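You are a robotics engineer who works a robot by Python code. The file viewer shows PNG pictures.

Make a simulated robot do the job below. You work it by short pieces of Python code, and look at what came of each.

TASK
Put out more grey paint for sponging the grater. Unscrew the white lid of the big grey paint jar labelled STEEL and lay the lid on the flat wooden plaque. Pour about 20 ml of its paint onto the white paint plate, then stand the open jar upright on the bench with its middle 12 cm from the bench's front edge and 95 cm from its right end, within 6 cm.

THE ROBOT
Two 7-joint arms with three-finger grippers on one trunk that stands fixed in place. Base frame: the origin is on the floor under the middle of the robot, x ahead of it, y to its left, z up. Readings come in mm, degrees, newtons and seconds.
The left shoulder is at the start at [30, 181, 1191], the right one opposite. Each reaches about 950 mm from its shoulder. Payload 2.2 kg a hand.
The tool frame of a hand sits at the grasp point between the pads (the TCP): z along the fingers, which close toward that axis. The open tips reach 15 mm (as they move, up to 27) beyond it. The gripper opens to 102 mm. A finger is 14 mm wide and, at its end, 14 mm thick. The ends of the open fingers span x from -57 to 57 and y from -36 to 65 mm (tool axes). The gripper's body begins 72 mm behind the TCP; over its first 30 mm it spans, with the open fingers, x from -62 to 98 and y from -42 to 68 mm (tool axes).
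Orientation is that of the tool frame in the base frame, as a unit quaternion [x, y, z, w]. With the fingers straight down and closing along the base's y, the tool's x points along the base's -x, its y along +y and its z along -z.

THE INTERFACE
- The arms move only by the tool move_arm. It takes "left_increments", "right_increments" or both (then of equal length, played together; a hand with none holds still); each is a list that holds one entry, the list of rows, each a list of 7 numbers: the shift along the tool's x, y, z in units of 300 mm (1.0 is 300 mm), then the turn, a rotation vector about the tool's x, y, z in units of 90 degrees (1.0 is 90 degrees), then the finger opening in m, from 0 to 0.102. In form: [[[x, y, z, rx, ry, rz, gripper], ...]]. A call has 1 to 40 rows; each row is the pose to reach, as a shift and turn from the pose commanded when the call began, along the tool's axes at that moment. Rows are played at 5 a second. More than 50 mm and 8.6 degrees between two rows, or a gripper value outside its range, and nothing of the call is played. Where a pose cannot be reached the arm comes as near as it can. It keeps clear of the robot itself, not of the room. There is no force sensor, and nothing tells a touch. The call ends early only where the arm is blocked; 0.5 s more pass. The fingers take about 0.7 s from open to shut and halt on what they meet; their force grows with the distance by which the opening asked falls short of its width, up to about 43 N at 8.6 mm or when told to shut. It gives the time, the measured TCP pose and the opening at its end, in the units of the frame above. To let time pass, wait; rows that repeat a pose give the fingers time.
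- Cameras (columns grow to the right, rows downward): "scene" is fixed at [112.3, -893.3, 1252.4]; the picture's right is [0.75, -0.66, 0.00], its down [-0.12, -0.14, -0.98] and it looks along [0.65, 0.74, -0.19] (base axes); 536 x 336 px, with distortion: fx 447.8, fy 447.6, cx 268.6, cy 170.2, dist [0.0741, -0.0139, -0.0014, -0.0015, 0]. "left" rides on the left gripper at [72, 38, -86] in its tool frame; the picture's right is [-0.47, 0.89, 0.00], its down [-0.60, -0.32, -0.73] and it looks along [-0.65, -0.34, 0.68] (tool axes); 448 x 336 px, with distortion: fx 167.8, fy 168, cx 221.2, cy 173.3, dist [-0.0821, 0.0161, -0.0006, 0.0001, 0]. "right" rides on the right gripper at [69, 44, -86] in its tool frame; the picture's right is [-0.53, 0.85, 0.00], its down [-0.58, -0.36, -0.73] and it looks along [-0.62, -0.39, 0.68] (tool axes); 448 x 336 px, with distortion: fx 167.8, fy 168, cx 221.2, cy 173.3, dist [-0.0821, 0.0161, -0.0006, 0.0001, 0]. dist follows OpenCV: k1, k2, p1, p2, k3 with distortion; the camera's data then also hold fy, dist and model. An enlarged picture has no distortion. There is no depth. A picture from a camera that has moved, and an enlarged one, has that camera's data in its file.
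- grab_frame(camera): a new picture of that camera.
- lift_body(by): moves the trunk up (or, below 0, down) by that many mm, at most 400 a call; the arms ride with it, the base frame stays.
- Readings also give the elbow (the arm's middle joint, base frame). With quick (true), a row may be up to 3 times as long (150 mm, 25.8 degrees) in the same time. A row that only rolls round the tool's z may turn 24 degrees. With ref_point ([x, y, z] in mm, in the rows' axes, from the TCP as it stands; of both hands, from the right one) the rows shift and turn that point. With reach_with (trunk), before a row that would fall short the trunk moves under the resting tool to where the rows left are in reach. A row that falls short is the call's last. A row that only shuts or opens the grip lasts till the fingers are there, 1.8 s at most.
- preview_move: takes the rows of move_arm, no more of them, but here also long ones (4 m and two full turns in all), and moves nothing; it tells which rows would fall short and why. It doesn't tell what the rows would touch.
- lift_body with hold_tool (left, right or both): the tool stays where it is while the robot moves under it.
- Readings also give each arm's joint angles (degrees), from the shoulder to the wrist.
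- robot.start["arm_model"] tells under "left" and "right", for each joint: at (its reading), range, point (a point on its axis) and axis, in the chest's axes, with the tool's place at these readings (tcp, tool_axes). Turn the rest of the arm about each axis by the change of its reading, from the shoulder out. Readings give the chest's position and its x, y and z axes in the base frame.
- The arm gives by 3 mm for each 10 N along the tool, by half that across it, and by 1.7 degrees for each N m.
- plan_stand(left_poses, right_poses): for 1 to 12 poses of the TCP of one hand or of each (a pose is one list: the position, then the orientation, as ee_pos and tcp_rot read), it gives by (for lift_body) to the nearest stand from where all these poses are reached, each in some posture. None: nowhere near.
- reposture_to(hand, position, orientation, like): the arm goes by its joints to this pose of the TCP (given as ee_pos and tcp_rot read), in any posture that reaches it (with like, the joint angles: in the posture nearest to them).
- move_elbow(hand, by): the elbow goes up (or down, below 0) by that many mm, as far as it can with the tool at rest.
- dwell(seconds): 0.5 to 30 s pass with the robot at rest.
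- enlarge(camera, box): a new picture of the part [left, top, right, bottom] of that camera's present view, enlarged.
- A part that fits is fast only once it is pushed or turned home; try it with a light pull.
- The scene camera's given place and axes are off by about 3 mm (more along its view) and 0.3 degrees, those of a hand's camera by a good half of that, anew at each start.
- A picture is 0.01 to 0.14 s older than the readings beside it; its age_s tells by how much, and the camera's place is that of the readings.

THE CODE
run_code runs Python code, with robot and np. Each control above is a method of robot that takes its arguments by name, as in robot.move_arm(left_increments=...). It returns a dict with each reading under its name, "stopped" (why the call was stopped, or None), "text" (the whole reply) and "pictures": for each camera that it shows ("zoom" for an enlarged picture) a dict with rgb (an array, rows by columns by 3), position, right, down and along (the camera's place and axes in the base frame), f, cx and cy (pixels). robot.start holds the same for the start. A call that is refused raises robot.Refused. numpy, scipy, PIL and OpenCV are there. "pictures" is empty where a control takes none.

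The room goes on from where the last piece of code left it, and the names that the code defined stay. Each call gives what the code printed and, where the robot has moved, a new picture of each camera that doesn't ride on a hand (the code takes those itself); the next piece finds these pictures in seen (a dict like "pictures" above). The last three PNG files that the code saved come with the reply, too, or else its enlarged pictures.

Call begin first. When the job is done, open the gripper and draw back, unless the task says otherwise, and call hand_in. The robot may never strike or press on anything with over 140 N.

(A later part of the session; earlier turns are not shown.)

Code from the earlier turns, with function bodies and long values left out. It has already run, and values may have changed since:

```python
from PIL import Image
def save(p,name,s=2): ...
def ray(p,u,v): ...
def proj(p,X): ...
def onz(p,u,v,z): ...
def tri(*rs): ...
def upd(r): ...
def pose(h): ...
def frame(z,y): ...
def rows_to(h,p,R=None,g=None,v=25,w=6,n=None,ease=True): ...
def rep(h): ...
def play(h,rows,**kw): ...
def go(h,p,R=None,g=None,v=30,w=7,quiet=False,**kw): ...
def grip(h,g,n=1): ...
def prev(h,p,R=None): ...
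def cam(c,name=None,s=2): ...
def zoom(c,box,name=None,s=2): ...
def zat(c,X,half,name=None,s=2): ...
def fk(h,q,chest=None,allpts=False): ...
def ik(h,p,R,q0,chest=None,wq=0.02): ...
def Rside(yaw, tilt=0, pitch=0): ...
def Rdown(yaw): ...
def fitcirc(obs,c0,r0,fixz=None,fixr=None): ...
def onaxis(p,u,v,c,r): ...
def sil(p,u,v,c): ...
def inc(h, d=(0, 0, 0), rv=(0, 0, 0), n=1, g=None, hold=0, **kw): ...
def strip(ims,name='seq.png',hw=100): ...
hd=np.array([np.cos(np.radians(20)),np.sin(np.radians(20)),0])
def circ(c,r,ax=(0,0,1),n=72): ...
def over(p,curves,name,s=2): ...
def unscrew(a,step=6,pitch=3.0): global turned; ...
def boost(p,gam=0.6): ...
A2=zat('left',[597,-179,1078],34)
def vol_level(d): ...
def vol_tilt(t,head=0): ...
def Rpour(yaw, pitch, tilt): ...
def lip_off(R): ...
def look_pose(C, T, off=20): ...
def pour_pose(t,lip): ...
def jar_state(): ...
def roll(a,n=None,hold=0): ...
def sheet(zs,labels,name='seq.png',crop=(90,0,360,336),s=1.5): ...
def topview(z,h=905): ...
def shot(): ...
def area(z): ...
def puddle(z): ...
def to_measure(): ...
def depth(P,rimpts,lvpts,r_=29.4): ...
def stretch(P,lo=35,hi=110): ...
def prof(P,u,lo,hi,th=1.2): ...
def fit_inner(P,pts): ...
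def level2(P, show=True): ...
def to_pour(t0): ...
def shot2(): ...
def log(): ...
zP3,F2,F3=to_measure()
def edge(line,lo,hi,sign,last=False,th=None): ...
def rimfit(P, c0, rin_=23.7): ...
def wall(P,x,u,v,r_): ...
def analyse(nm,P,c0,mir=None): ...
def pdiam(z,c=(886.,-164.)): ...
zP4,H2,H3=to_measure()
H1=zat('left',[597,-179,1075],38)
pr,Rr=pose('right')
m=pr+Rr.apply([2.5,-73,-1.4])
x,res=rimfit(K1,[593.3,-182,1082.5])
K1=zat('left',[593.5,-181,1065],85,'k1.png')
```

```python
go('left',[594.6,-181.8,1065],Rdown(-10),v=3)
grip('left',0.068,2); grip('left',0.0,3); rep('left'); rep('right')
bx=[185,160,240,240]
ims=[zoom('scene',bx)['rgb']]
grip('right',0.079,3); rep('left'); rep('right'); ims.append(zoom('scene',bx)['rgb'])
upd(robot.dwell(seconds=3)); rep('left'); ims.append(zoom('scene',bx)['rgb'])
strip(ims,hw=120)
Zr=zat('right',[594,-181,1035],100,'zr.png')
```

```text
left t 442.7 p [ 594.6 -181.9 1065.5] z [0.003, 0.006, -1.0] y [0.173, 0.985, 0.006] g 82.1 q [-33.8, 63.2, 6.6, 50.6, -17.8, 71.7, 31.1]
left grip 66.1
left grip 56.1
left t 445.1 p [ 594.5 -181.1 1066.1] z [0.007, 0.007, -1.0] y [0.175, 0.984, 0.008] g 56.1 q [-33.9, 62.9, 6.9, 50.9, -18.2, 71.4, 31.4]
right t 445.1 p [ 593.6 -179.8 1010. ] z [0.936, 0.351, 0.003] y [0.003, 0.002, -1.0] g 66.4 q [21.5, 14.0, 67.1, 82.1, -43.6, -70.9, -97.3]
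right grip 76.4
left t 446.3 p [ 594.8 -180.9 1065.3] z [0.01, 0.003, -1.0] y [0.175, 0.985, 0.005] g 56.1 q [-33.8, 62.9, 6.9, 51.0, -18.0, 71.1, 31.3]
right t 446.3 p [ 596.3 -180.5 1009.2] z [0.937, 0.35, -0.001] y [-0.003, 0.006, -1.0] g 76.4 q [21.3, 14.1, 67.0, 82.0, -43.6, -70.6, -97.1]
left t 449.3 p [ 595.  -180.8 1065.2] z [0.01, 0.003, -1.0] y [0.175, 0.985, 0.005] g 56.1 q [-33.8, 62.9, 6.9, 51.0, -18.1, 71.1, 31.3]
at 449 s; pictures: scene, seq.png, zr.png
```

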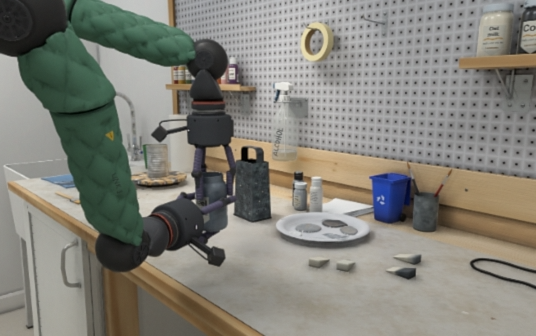

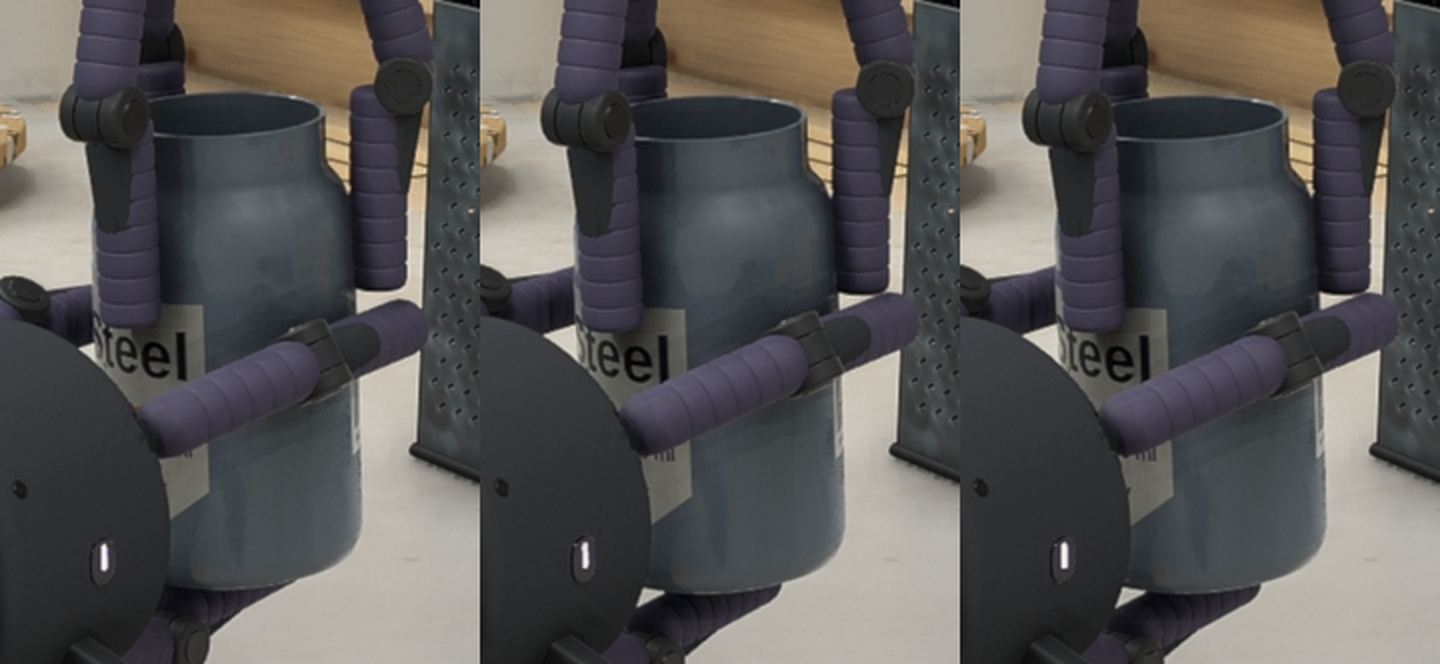

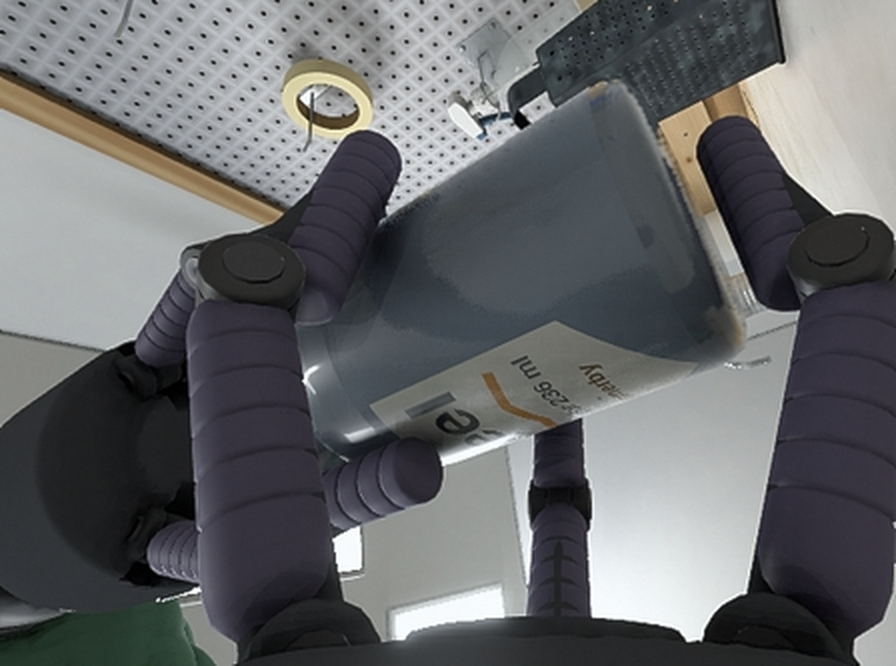

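```python
inc('right',[0,0,-7],n=3,g=0.083); grip('right',0.098,2); rep('right'); rep('left')
go('right',np.array([595,-180,1003])-hd*70,Rside(20),v=12)
go('right',[455,-260,1020],Rside(20),v=20); rep('left')
Zs=zat('scene',[594,-181,1000],55,'zs.png')
Zr=zat('right',[594,-181,1000],70,'zr.png')
```

```text
right grip 95.5
right t 451.3 p [ 594.6 -179.7 1002.7] z [0.936, 0.351, 0.0] y [-0.002, 0.007, -1.0] g 95.5 q [21.7, 15.1, 67.2, 81.3, -43.7, -71.0, -97.3]
left t 451.3 p [ 595.2 -180.8 1064.9] z [0.01, 0.005, -1.0] y [0.175, 0.984, 0.007] g 56.1 q [-33.8, 62.9, 6.9, 50.9, -18.1, 71.1, 31.4]
right t 453.7 p [ 530.5 -204.4 1002.1] z [0.939, 0.344, 0.001] y [0.001, 0.001, -1.0] g 95.5 q [29.5, 8.0, 70.6, 89.8, -50.1, -75.9, -100.1]
right t 455.8 p [ 452.5 -259.2 1020.9] z [0.94, 0.341, 0.003] y [0.005, -0.003, -1.0] g 95.5 q [44.9, -1.4, 69.9, 100.1, -65.5, -78.6, -98.9]
left t 455.8 p [ 595.2 -180.7 1064.8] z [0.007, 0.005, -1.0] y [0.173, 0.985, 0.007] g 56.1 q [-33.8, 63.1, 6.8, 50.8, -18.1, 71.2, 31.3]
at 456 s; pictures: scene, zs.png, zr.png
```

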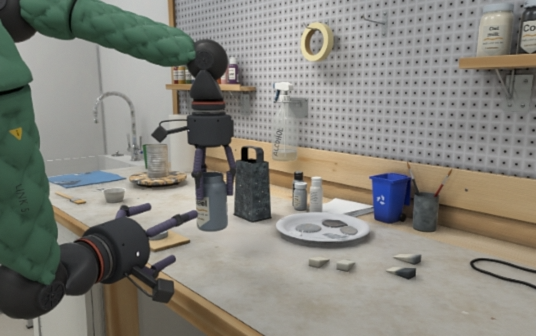

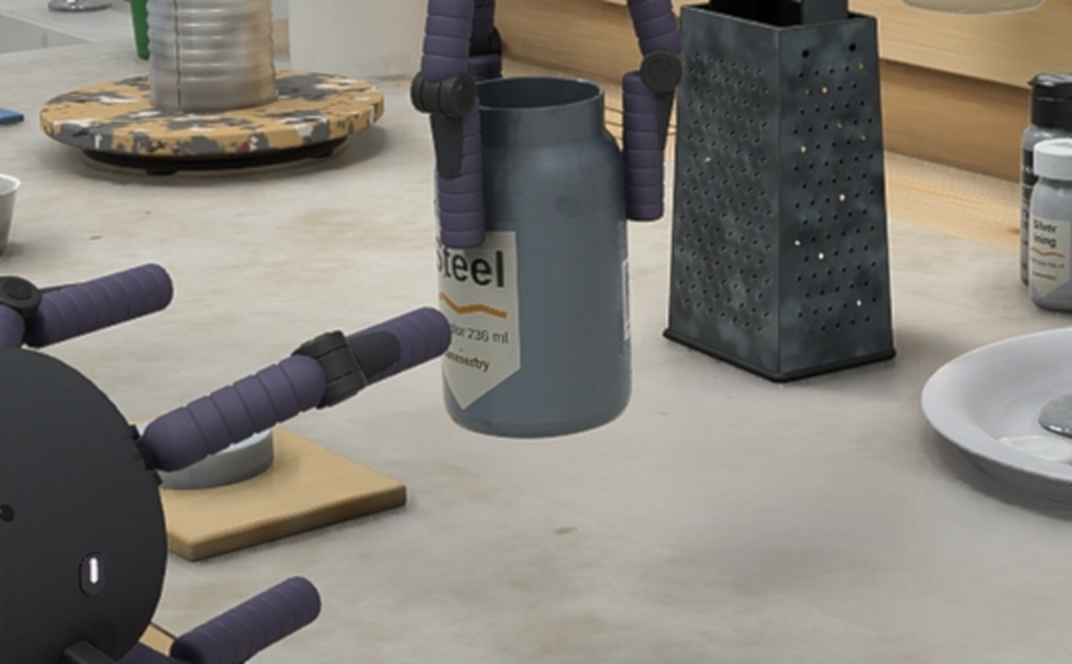

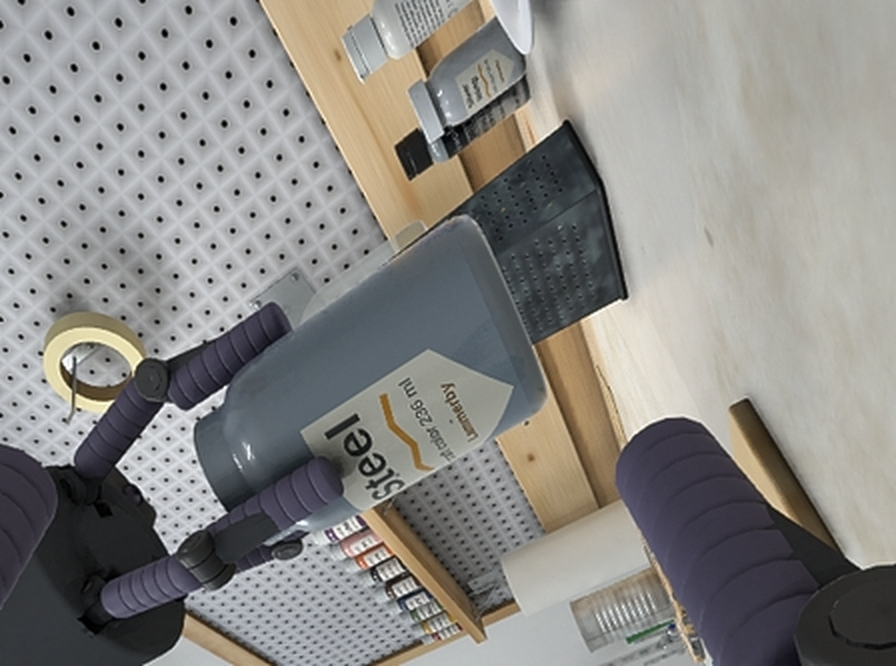

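```python
go('left',[602,-198,1010],Rdown(-10),v=10)
go('left',[602,-198,997],Rdown(-10),v=4); upd(robot.dwell(seconds=0.5)); rep('left')
Zs=zat('scene',[602,-198,945],38)
pl,Rl=pose('left'); jb=pl+Rl.apply([0,0,91.5]); print(jb)
over(Zs,[circ([jb[0]-2,jb[1],901],28),circ([jb[0]-2,jb[1],jb[2]+1],28)],'zs.png')
Zr=zat('right',[602,-198,915],40,'zr.png')
```

```text
left t 458.4 p [ 601.6 -198.6 1009.8] z [0.0, 0.0, -1.0] y [0.173, 0.985, 0.0] g 56.1 q [-33.1, 70.0, 6.9, 46.1, -18.0, 68.9, 31.3]
left t 459.7 p [ 601.5 -197.7  998. ] z [0.0, 0.0, -1.0] y [0.173, 0.985, 0.0] g 56.1 q [-32.7, 70.5, 7.4, 46.2, -18.2, 67.8, 31.4]
left t 460.2 p [ 601.5 -197.7  998. ] z [0.0, 0.0, -1.0] y [0.173, 0.985, 0.0] g 56.1 q [-32.7, 70.5, 7.4, 46.2, -18.2, 67.8, 31.4]
[ 601.5 -197.7  906.5]
at 460 s; pictures: scene, zs.png, zr.png
```

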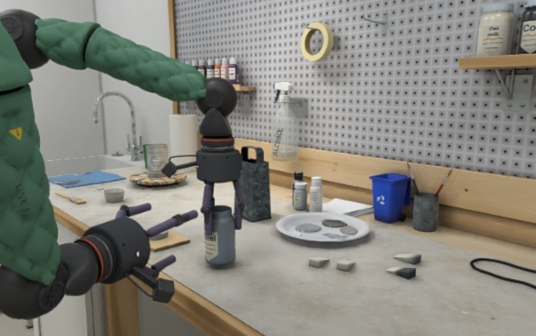

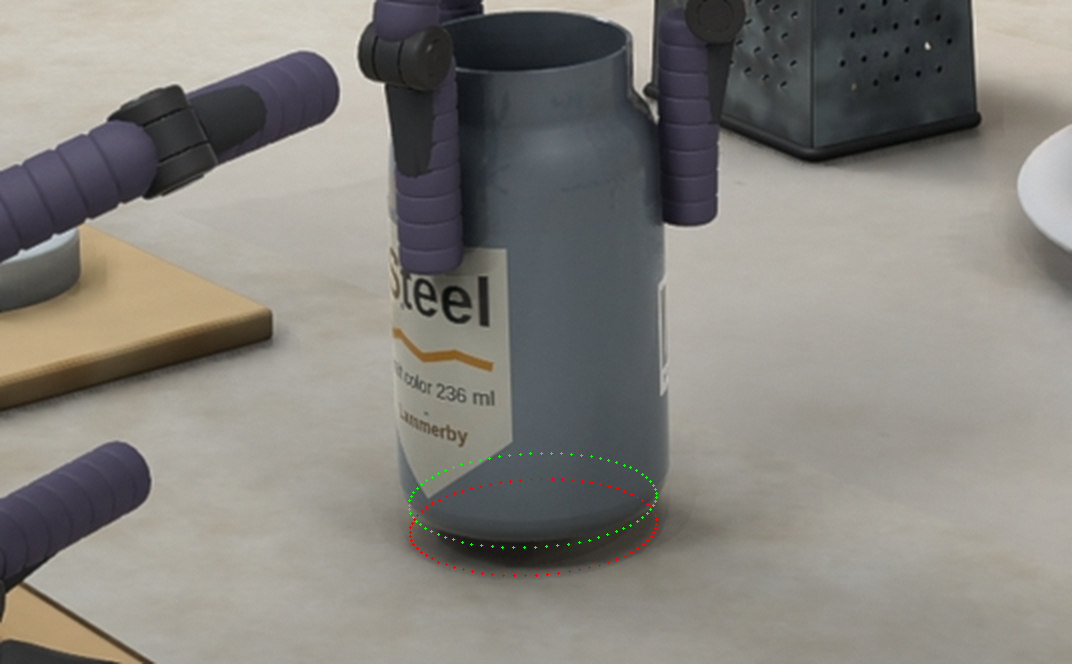

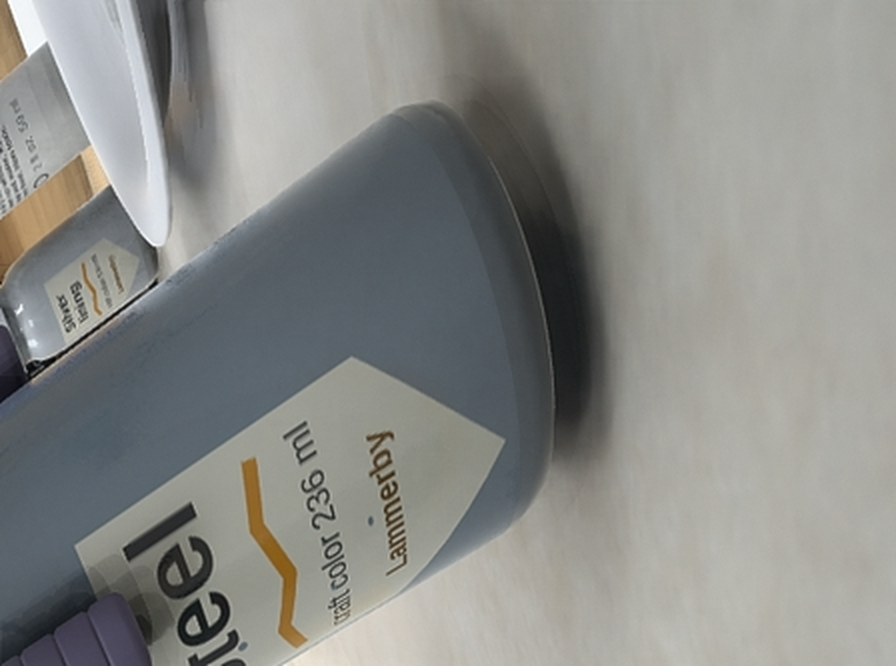

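```python
bx=[195,200,245,280]
ims=[zoom('scene',bx)['rgb']]
inc('left',[0,0,-6],n=4,hold=2); rep('left'); ims.append(zoom('scene',bx)['rgb'])
inc('left',[0,0,-2],n=2,hold=2); rep('left'); ims.append(zoom('scene',bx)['rgb'])
inc('left',[0,0,-1.5],n=2,hold=2); rep('left'); ims.append(zoom('scene',bx)['rgb'])
strip(ims)
Zr=zat('right',[602,-198,915],40,'zr.png')
```

```text
left t 461.5 p [ 602.  -196.8  992.4] z [0.0, 0.0, -1.0] y [0.173, 0.985, 0.0] g 56.1 q [-32.6, 71.0, 7.5, 46.0, -18.3, 67.3, 31.4]
left t 462.4 p [ 601.2 -198.9  991.2] z [0.002, -0.0, -1.0] y [0.173, 0.985, 0.0] g 56.1 q [-32.7, 71.0, 7.6, 46.1, -18.3, 67.2, 31.5]
left t 463.6 p [ 601.5 -198.8  991.1] z [-0.002, -0.002, -1.0] y [0.173, 0.985, -0.002] g 56.1 q [-32.6, 71.2, 7.4, 45.7, -18.1, 67.5, 31.3]
at 464 s; pictures: scene, seq.png, zr.png
```

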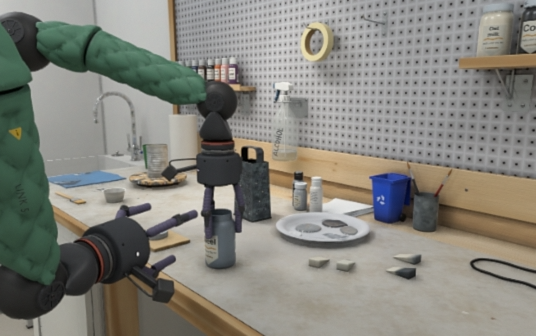

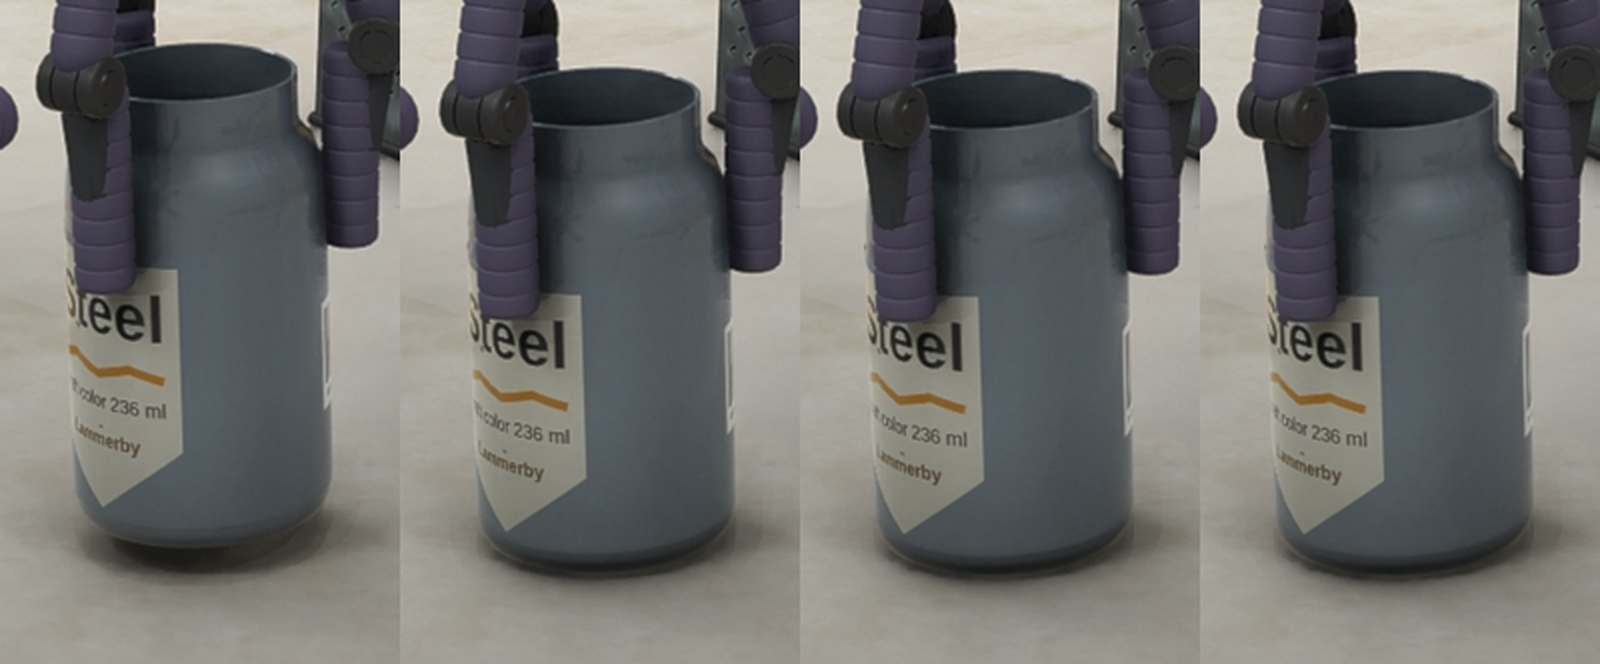

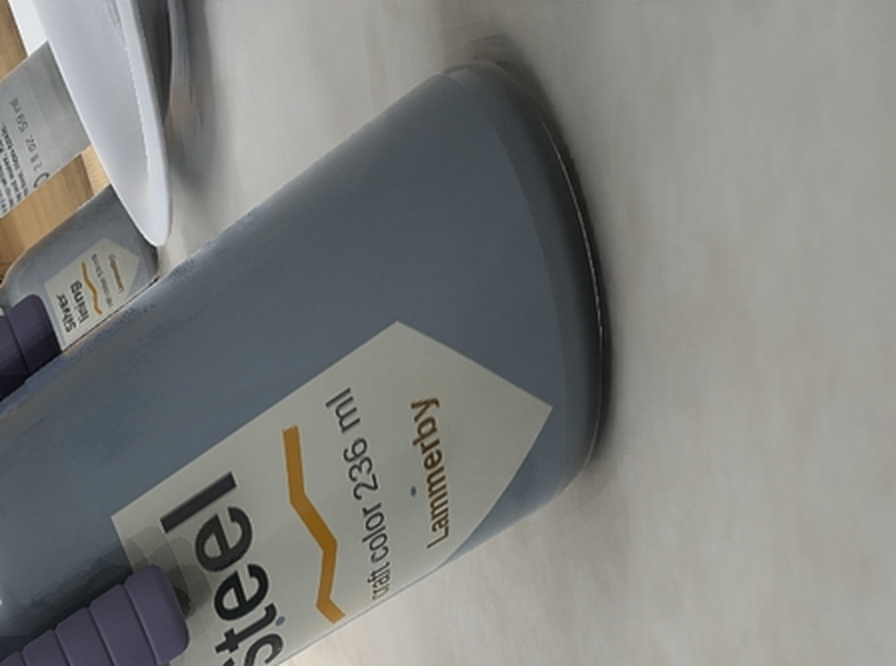

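```python
grip('left',0.068,2); grip('left',0.09,2)
go('left',[601.5,-198.5,1075],Rdown(-10),v=12)
go('left',[585,-170,1170],Rdown(0),v=25,g=0.102)
Lf=cam('left','l.png')
Zb=zat('left',[750,-190,900],75,'zb.png')
go('left',[540,60,1200],Rdown(0),v=30)
go('right',[430,-380,1200],Rside(20),v=30,g=0.102)
Sf=cam('scene','s.png')
```

```text
left grip 66.0
left grip 88.1
left t 469.1 p [ 600.  -198.1 1074.4] z [0.004, -0.0, -1.0] y [0.173, 0.985, 0.0] g 88.1 q [-34.8, 67.4, 4.4, 44.7, -17.2, 75.4, 30.8]
left t 471.0 p [ 586.  -170.5 1169.8] z [0.0, 0.0, -1.0] y [0.002, 1.0, 0.0] g 99.9 q [-35.9, 58.4, 3.1, 48.2, -16.4, 82.4, 39.6]
left t 473.9 p [ 538.9   60.8 1199.8] z [0.002, 0.002, -1.0] y [0.002, 1.0, 0.002] g 99.9 q [-21.0, 23.8, 11.8, 81.3, -19.9, 71.4, 28.6]
right t 476.6 p [ 431.  -378.6 1199. ] z [0.94, 0.341, -0.006] y [-0.006, -0.003, -1.0] g 99.6 q [54.2, -20.8, 47.1, 110.4, -82.2, -73.4, -66.0]
at 477 s; pictures: scene, l.png, zb.png, s.png
```

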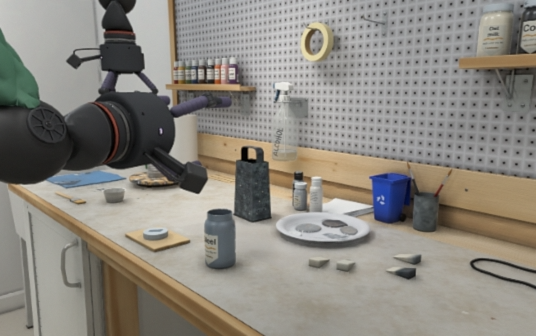

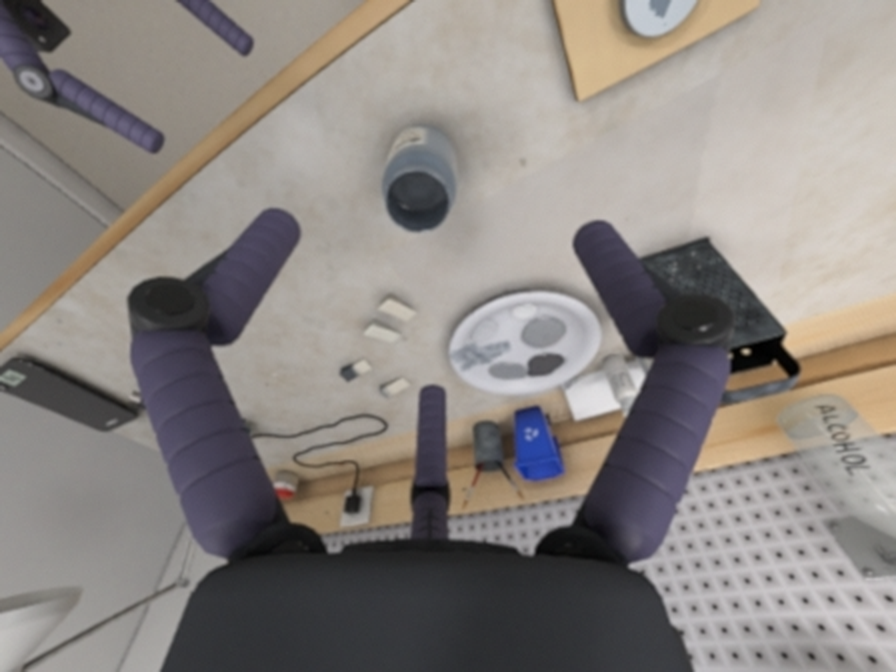

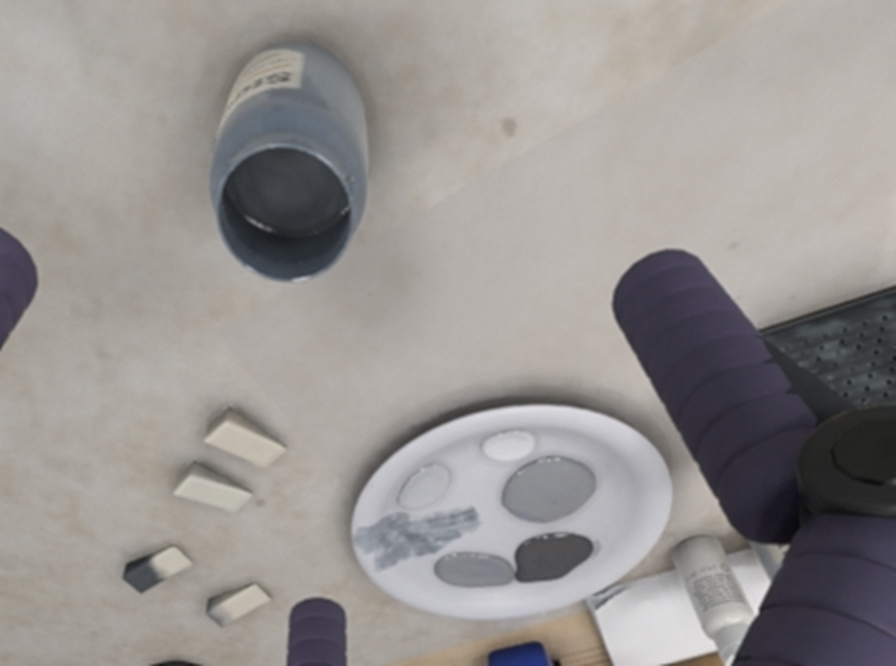

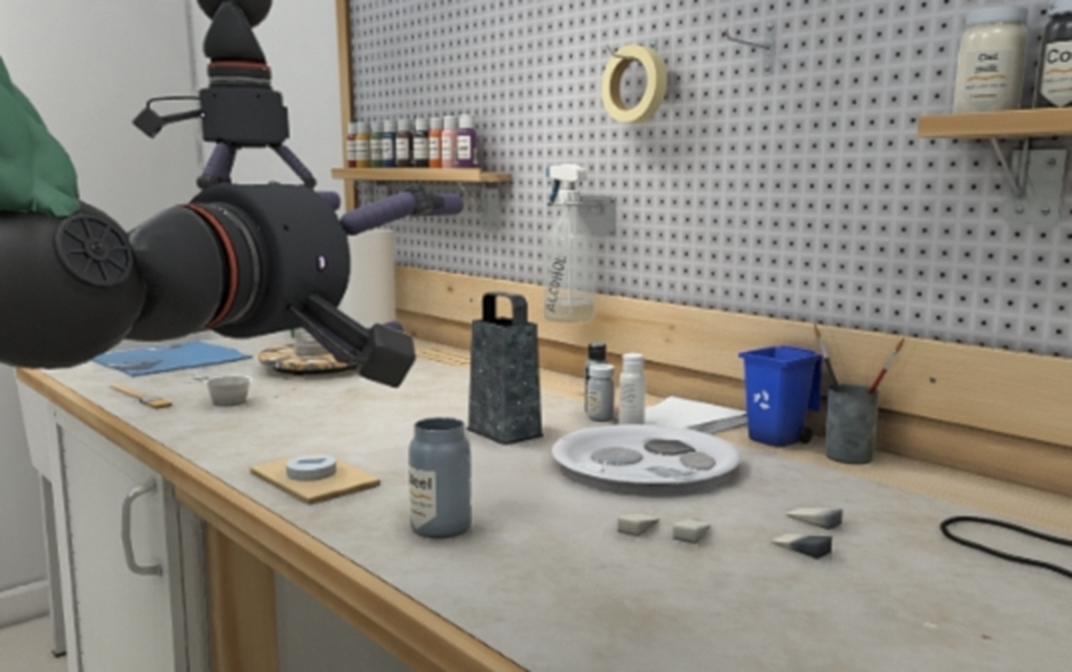

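```python
go('left',[535,-128,1086],Rdown(-20),v=25); upd(robot.dwell(seconds=1))
N3=zat('left',[602,-197,1004],28)
go('left',[590.5,-197,1071],Rdown(30),v=20); upd(robot.dwell(seconds=1))
N2=zat('left',[602,-197,1004],34); save(boost(N2),'a2.png'); save(boost(N3),'a3.png')
analyse('N2',N2,[601,-200,1008.5]); analyse('N3',N3,[600.5,-199,1008.5])
Image.fromarray(np.hstack([stretch(A2,35,100)['rgb'][50:290,70:340],stretch(N2,35,100)['rgb'][50:290,70:340]])).resize((1620,720),Image.LANCZOS).save('ab2.png')
```

```text
left t 480.2 p [ 536.3 -129.3 1086.1] z [-0.004, 0.003, -1.0] y [0.339, 0.941, 0.001] g 99.9 q [-33.4, 44.1, 15.3, 69.8, -18.7, 63.5, 23.9]
left t 483.9 p [ 589.3 -197.6 1073.5] z [0.003, -0.003, -1.0] y [-0.502, 0.865, -0.004] g 99.9 q [-35.1, 63.5, 8.5, 46.7, -17.0, 73.5, 71.7]
N2 [ 602.1 -201.7 1006.7] res 0.06 edge 48.60 neck 13.15 mirror None
N3 [ 600.9 -202.  1006.8] res 0.05 edge 48.10 neck 12.05 mirror None
at 485 s; pictures: scene, a2.png, a3.png, ab2.png
```

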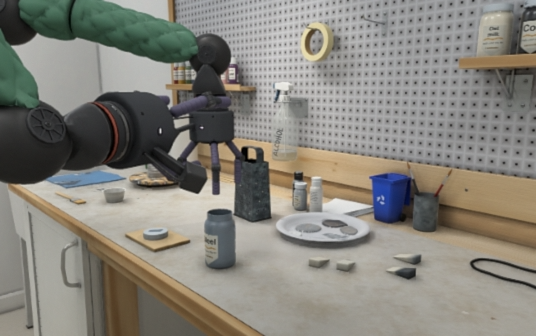

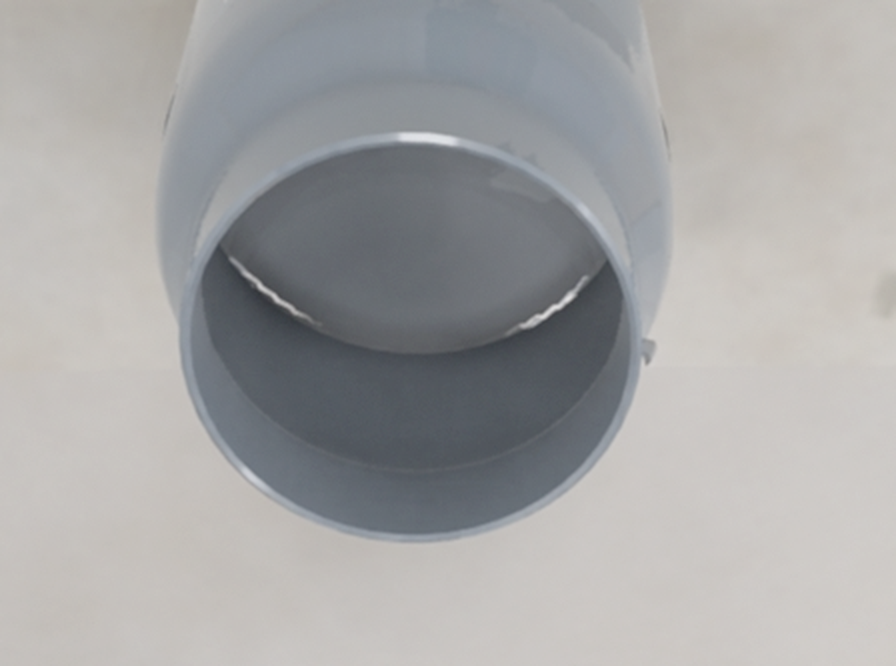

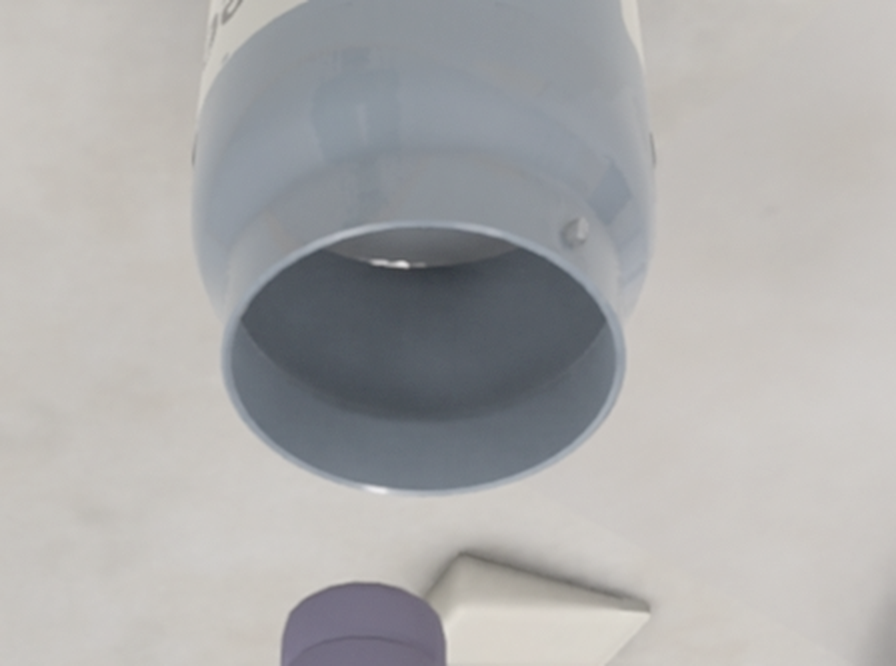

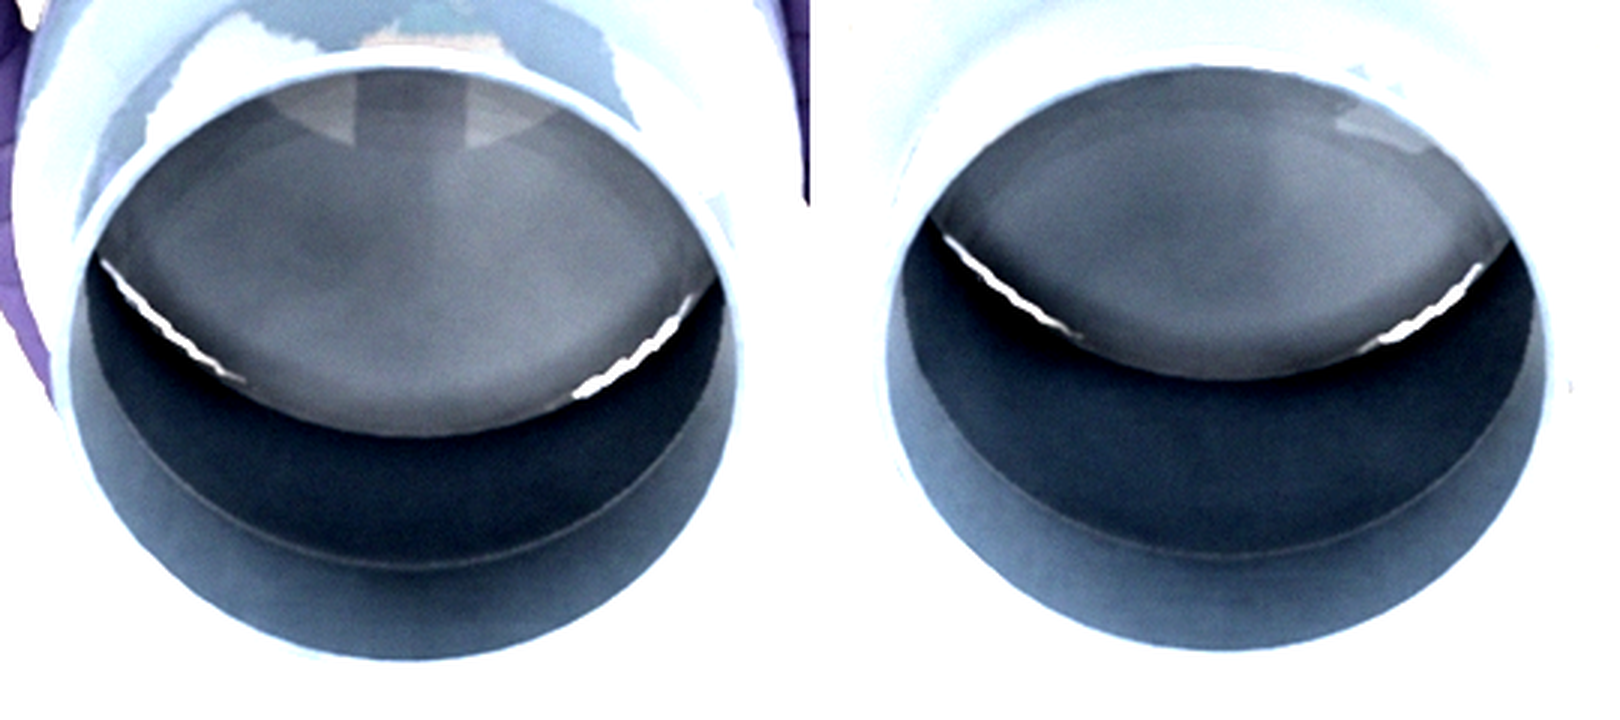

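```python
go('left',[570,-170,1170],Rdown(20),v=25)
go('left',[520,90,1210],Rdown(0),v=30)
upd(robot.dwell(seconds=2)); rep('right')
Zf=zoom('scene',[110,160,390,290],'zf.png')
```

```text
left t 486.9 p [ 569.5 -168.7 1169.8] z [0.002, -0.002, -1.0] y [-0.337, 0.941, -0.002] g 99.9 q [-36.5, 53.7, 7.1, 51.6, -16.3, 79.9, 60.7]
left t 490.3 p [ 520.1   90.7 1209.5] z [-0.002, -0.004, -1.0] y [-0.002, 1.0, -0.004] g 99.9 q [-18.9, 17.9, 14.1, 84.3, -19.8, 71.4, 26.7]
right t 492.3 p [ 431.2 -379.3 1199.9] z [0.94, 0.341, -0.006] y [-0.006, -0.003, -1.0] g 99.6 q [54.2, -20.9, 47.1, 110.5, -82.2, -73.4, -66.0]
at 492 s; pictures: scene, zf.png
```

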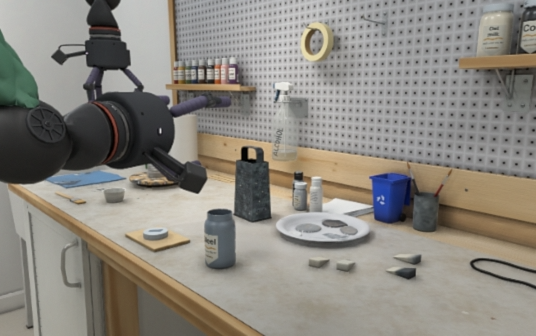

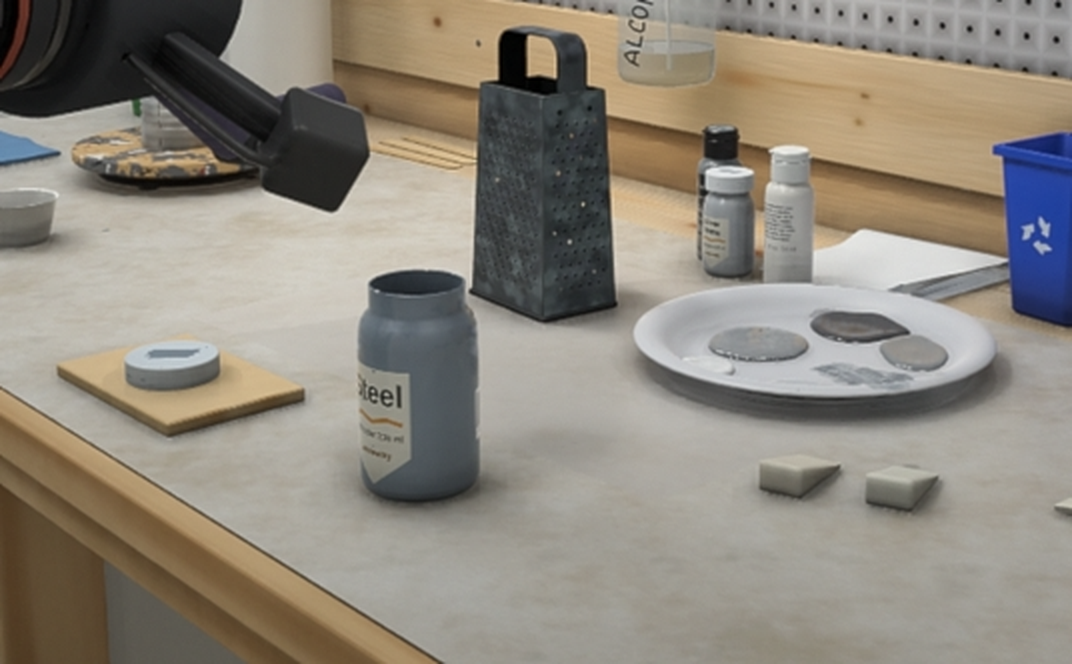

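Request:
hand_in()

```text
Handed in.
```

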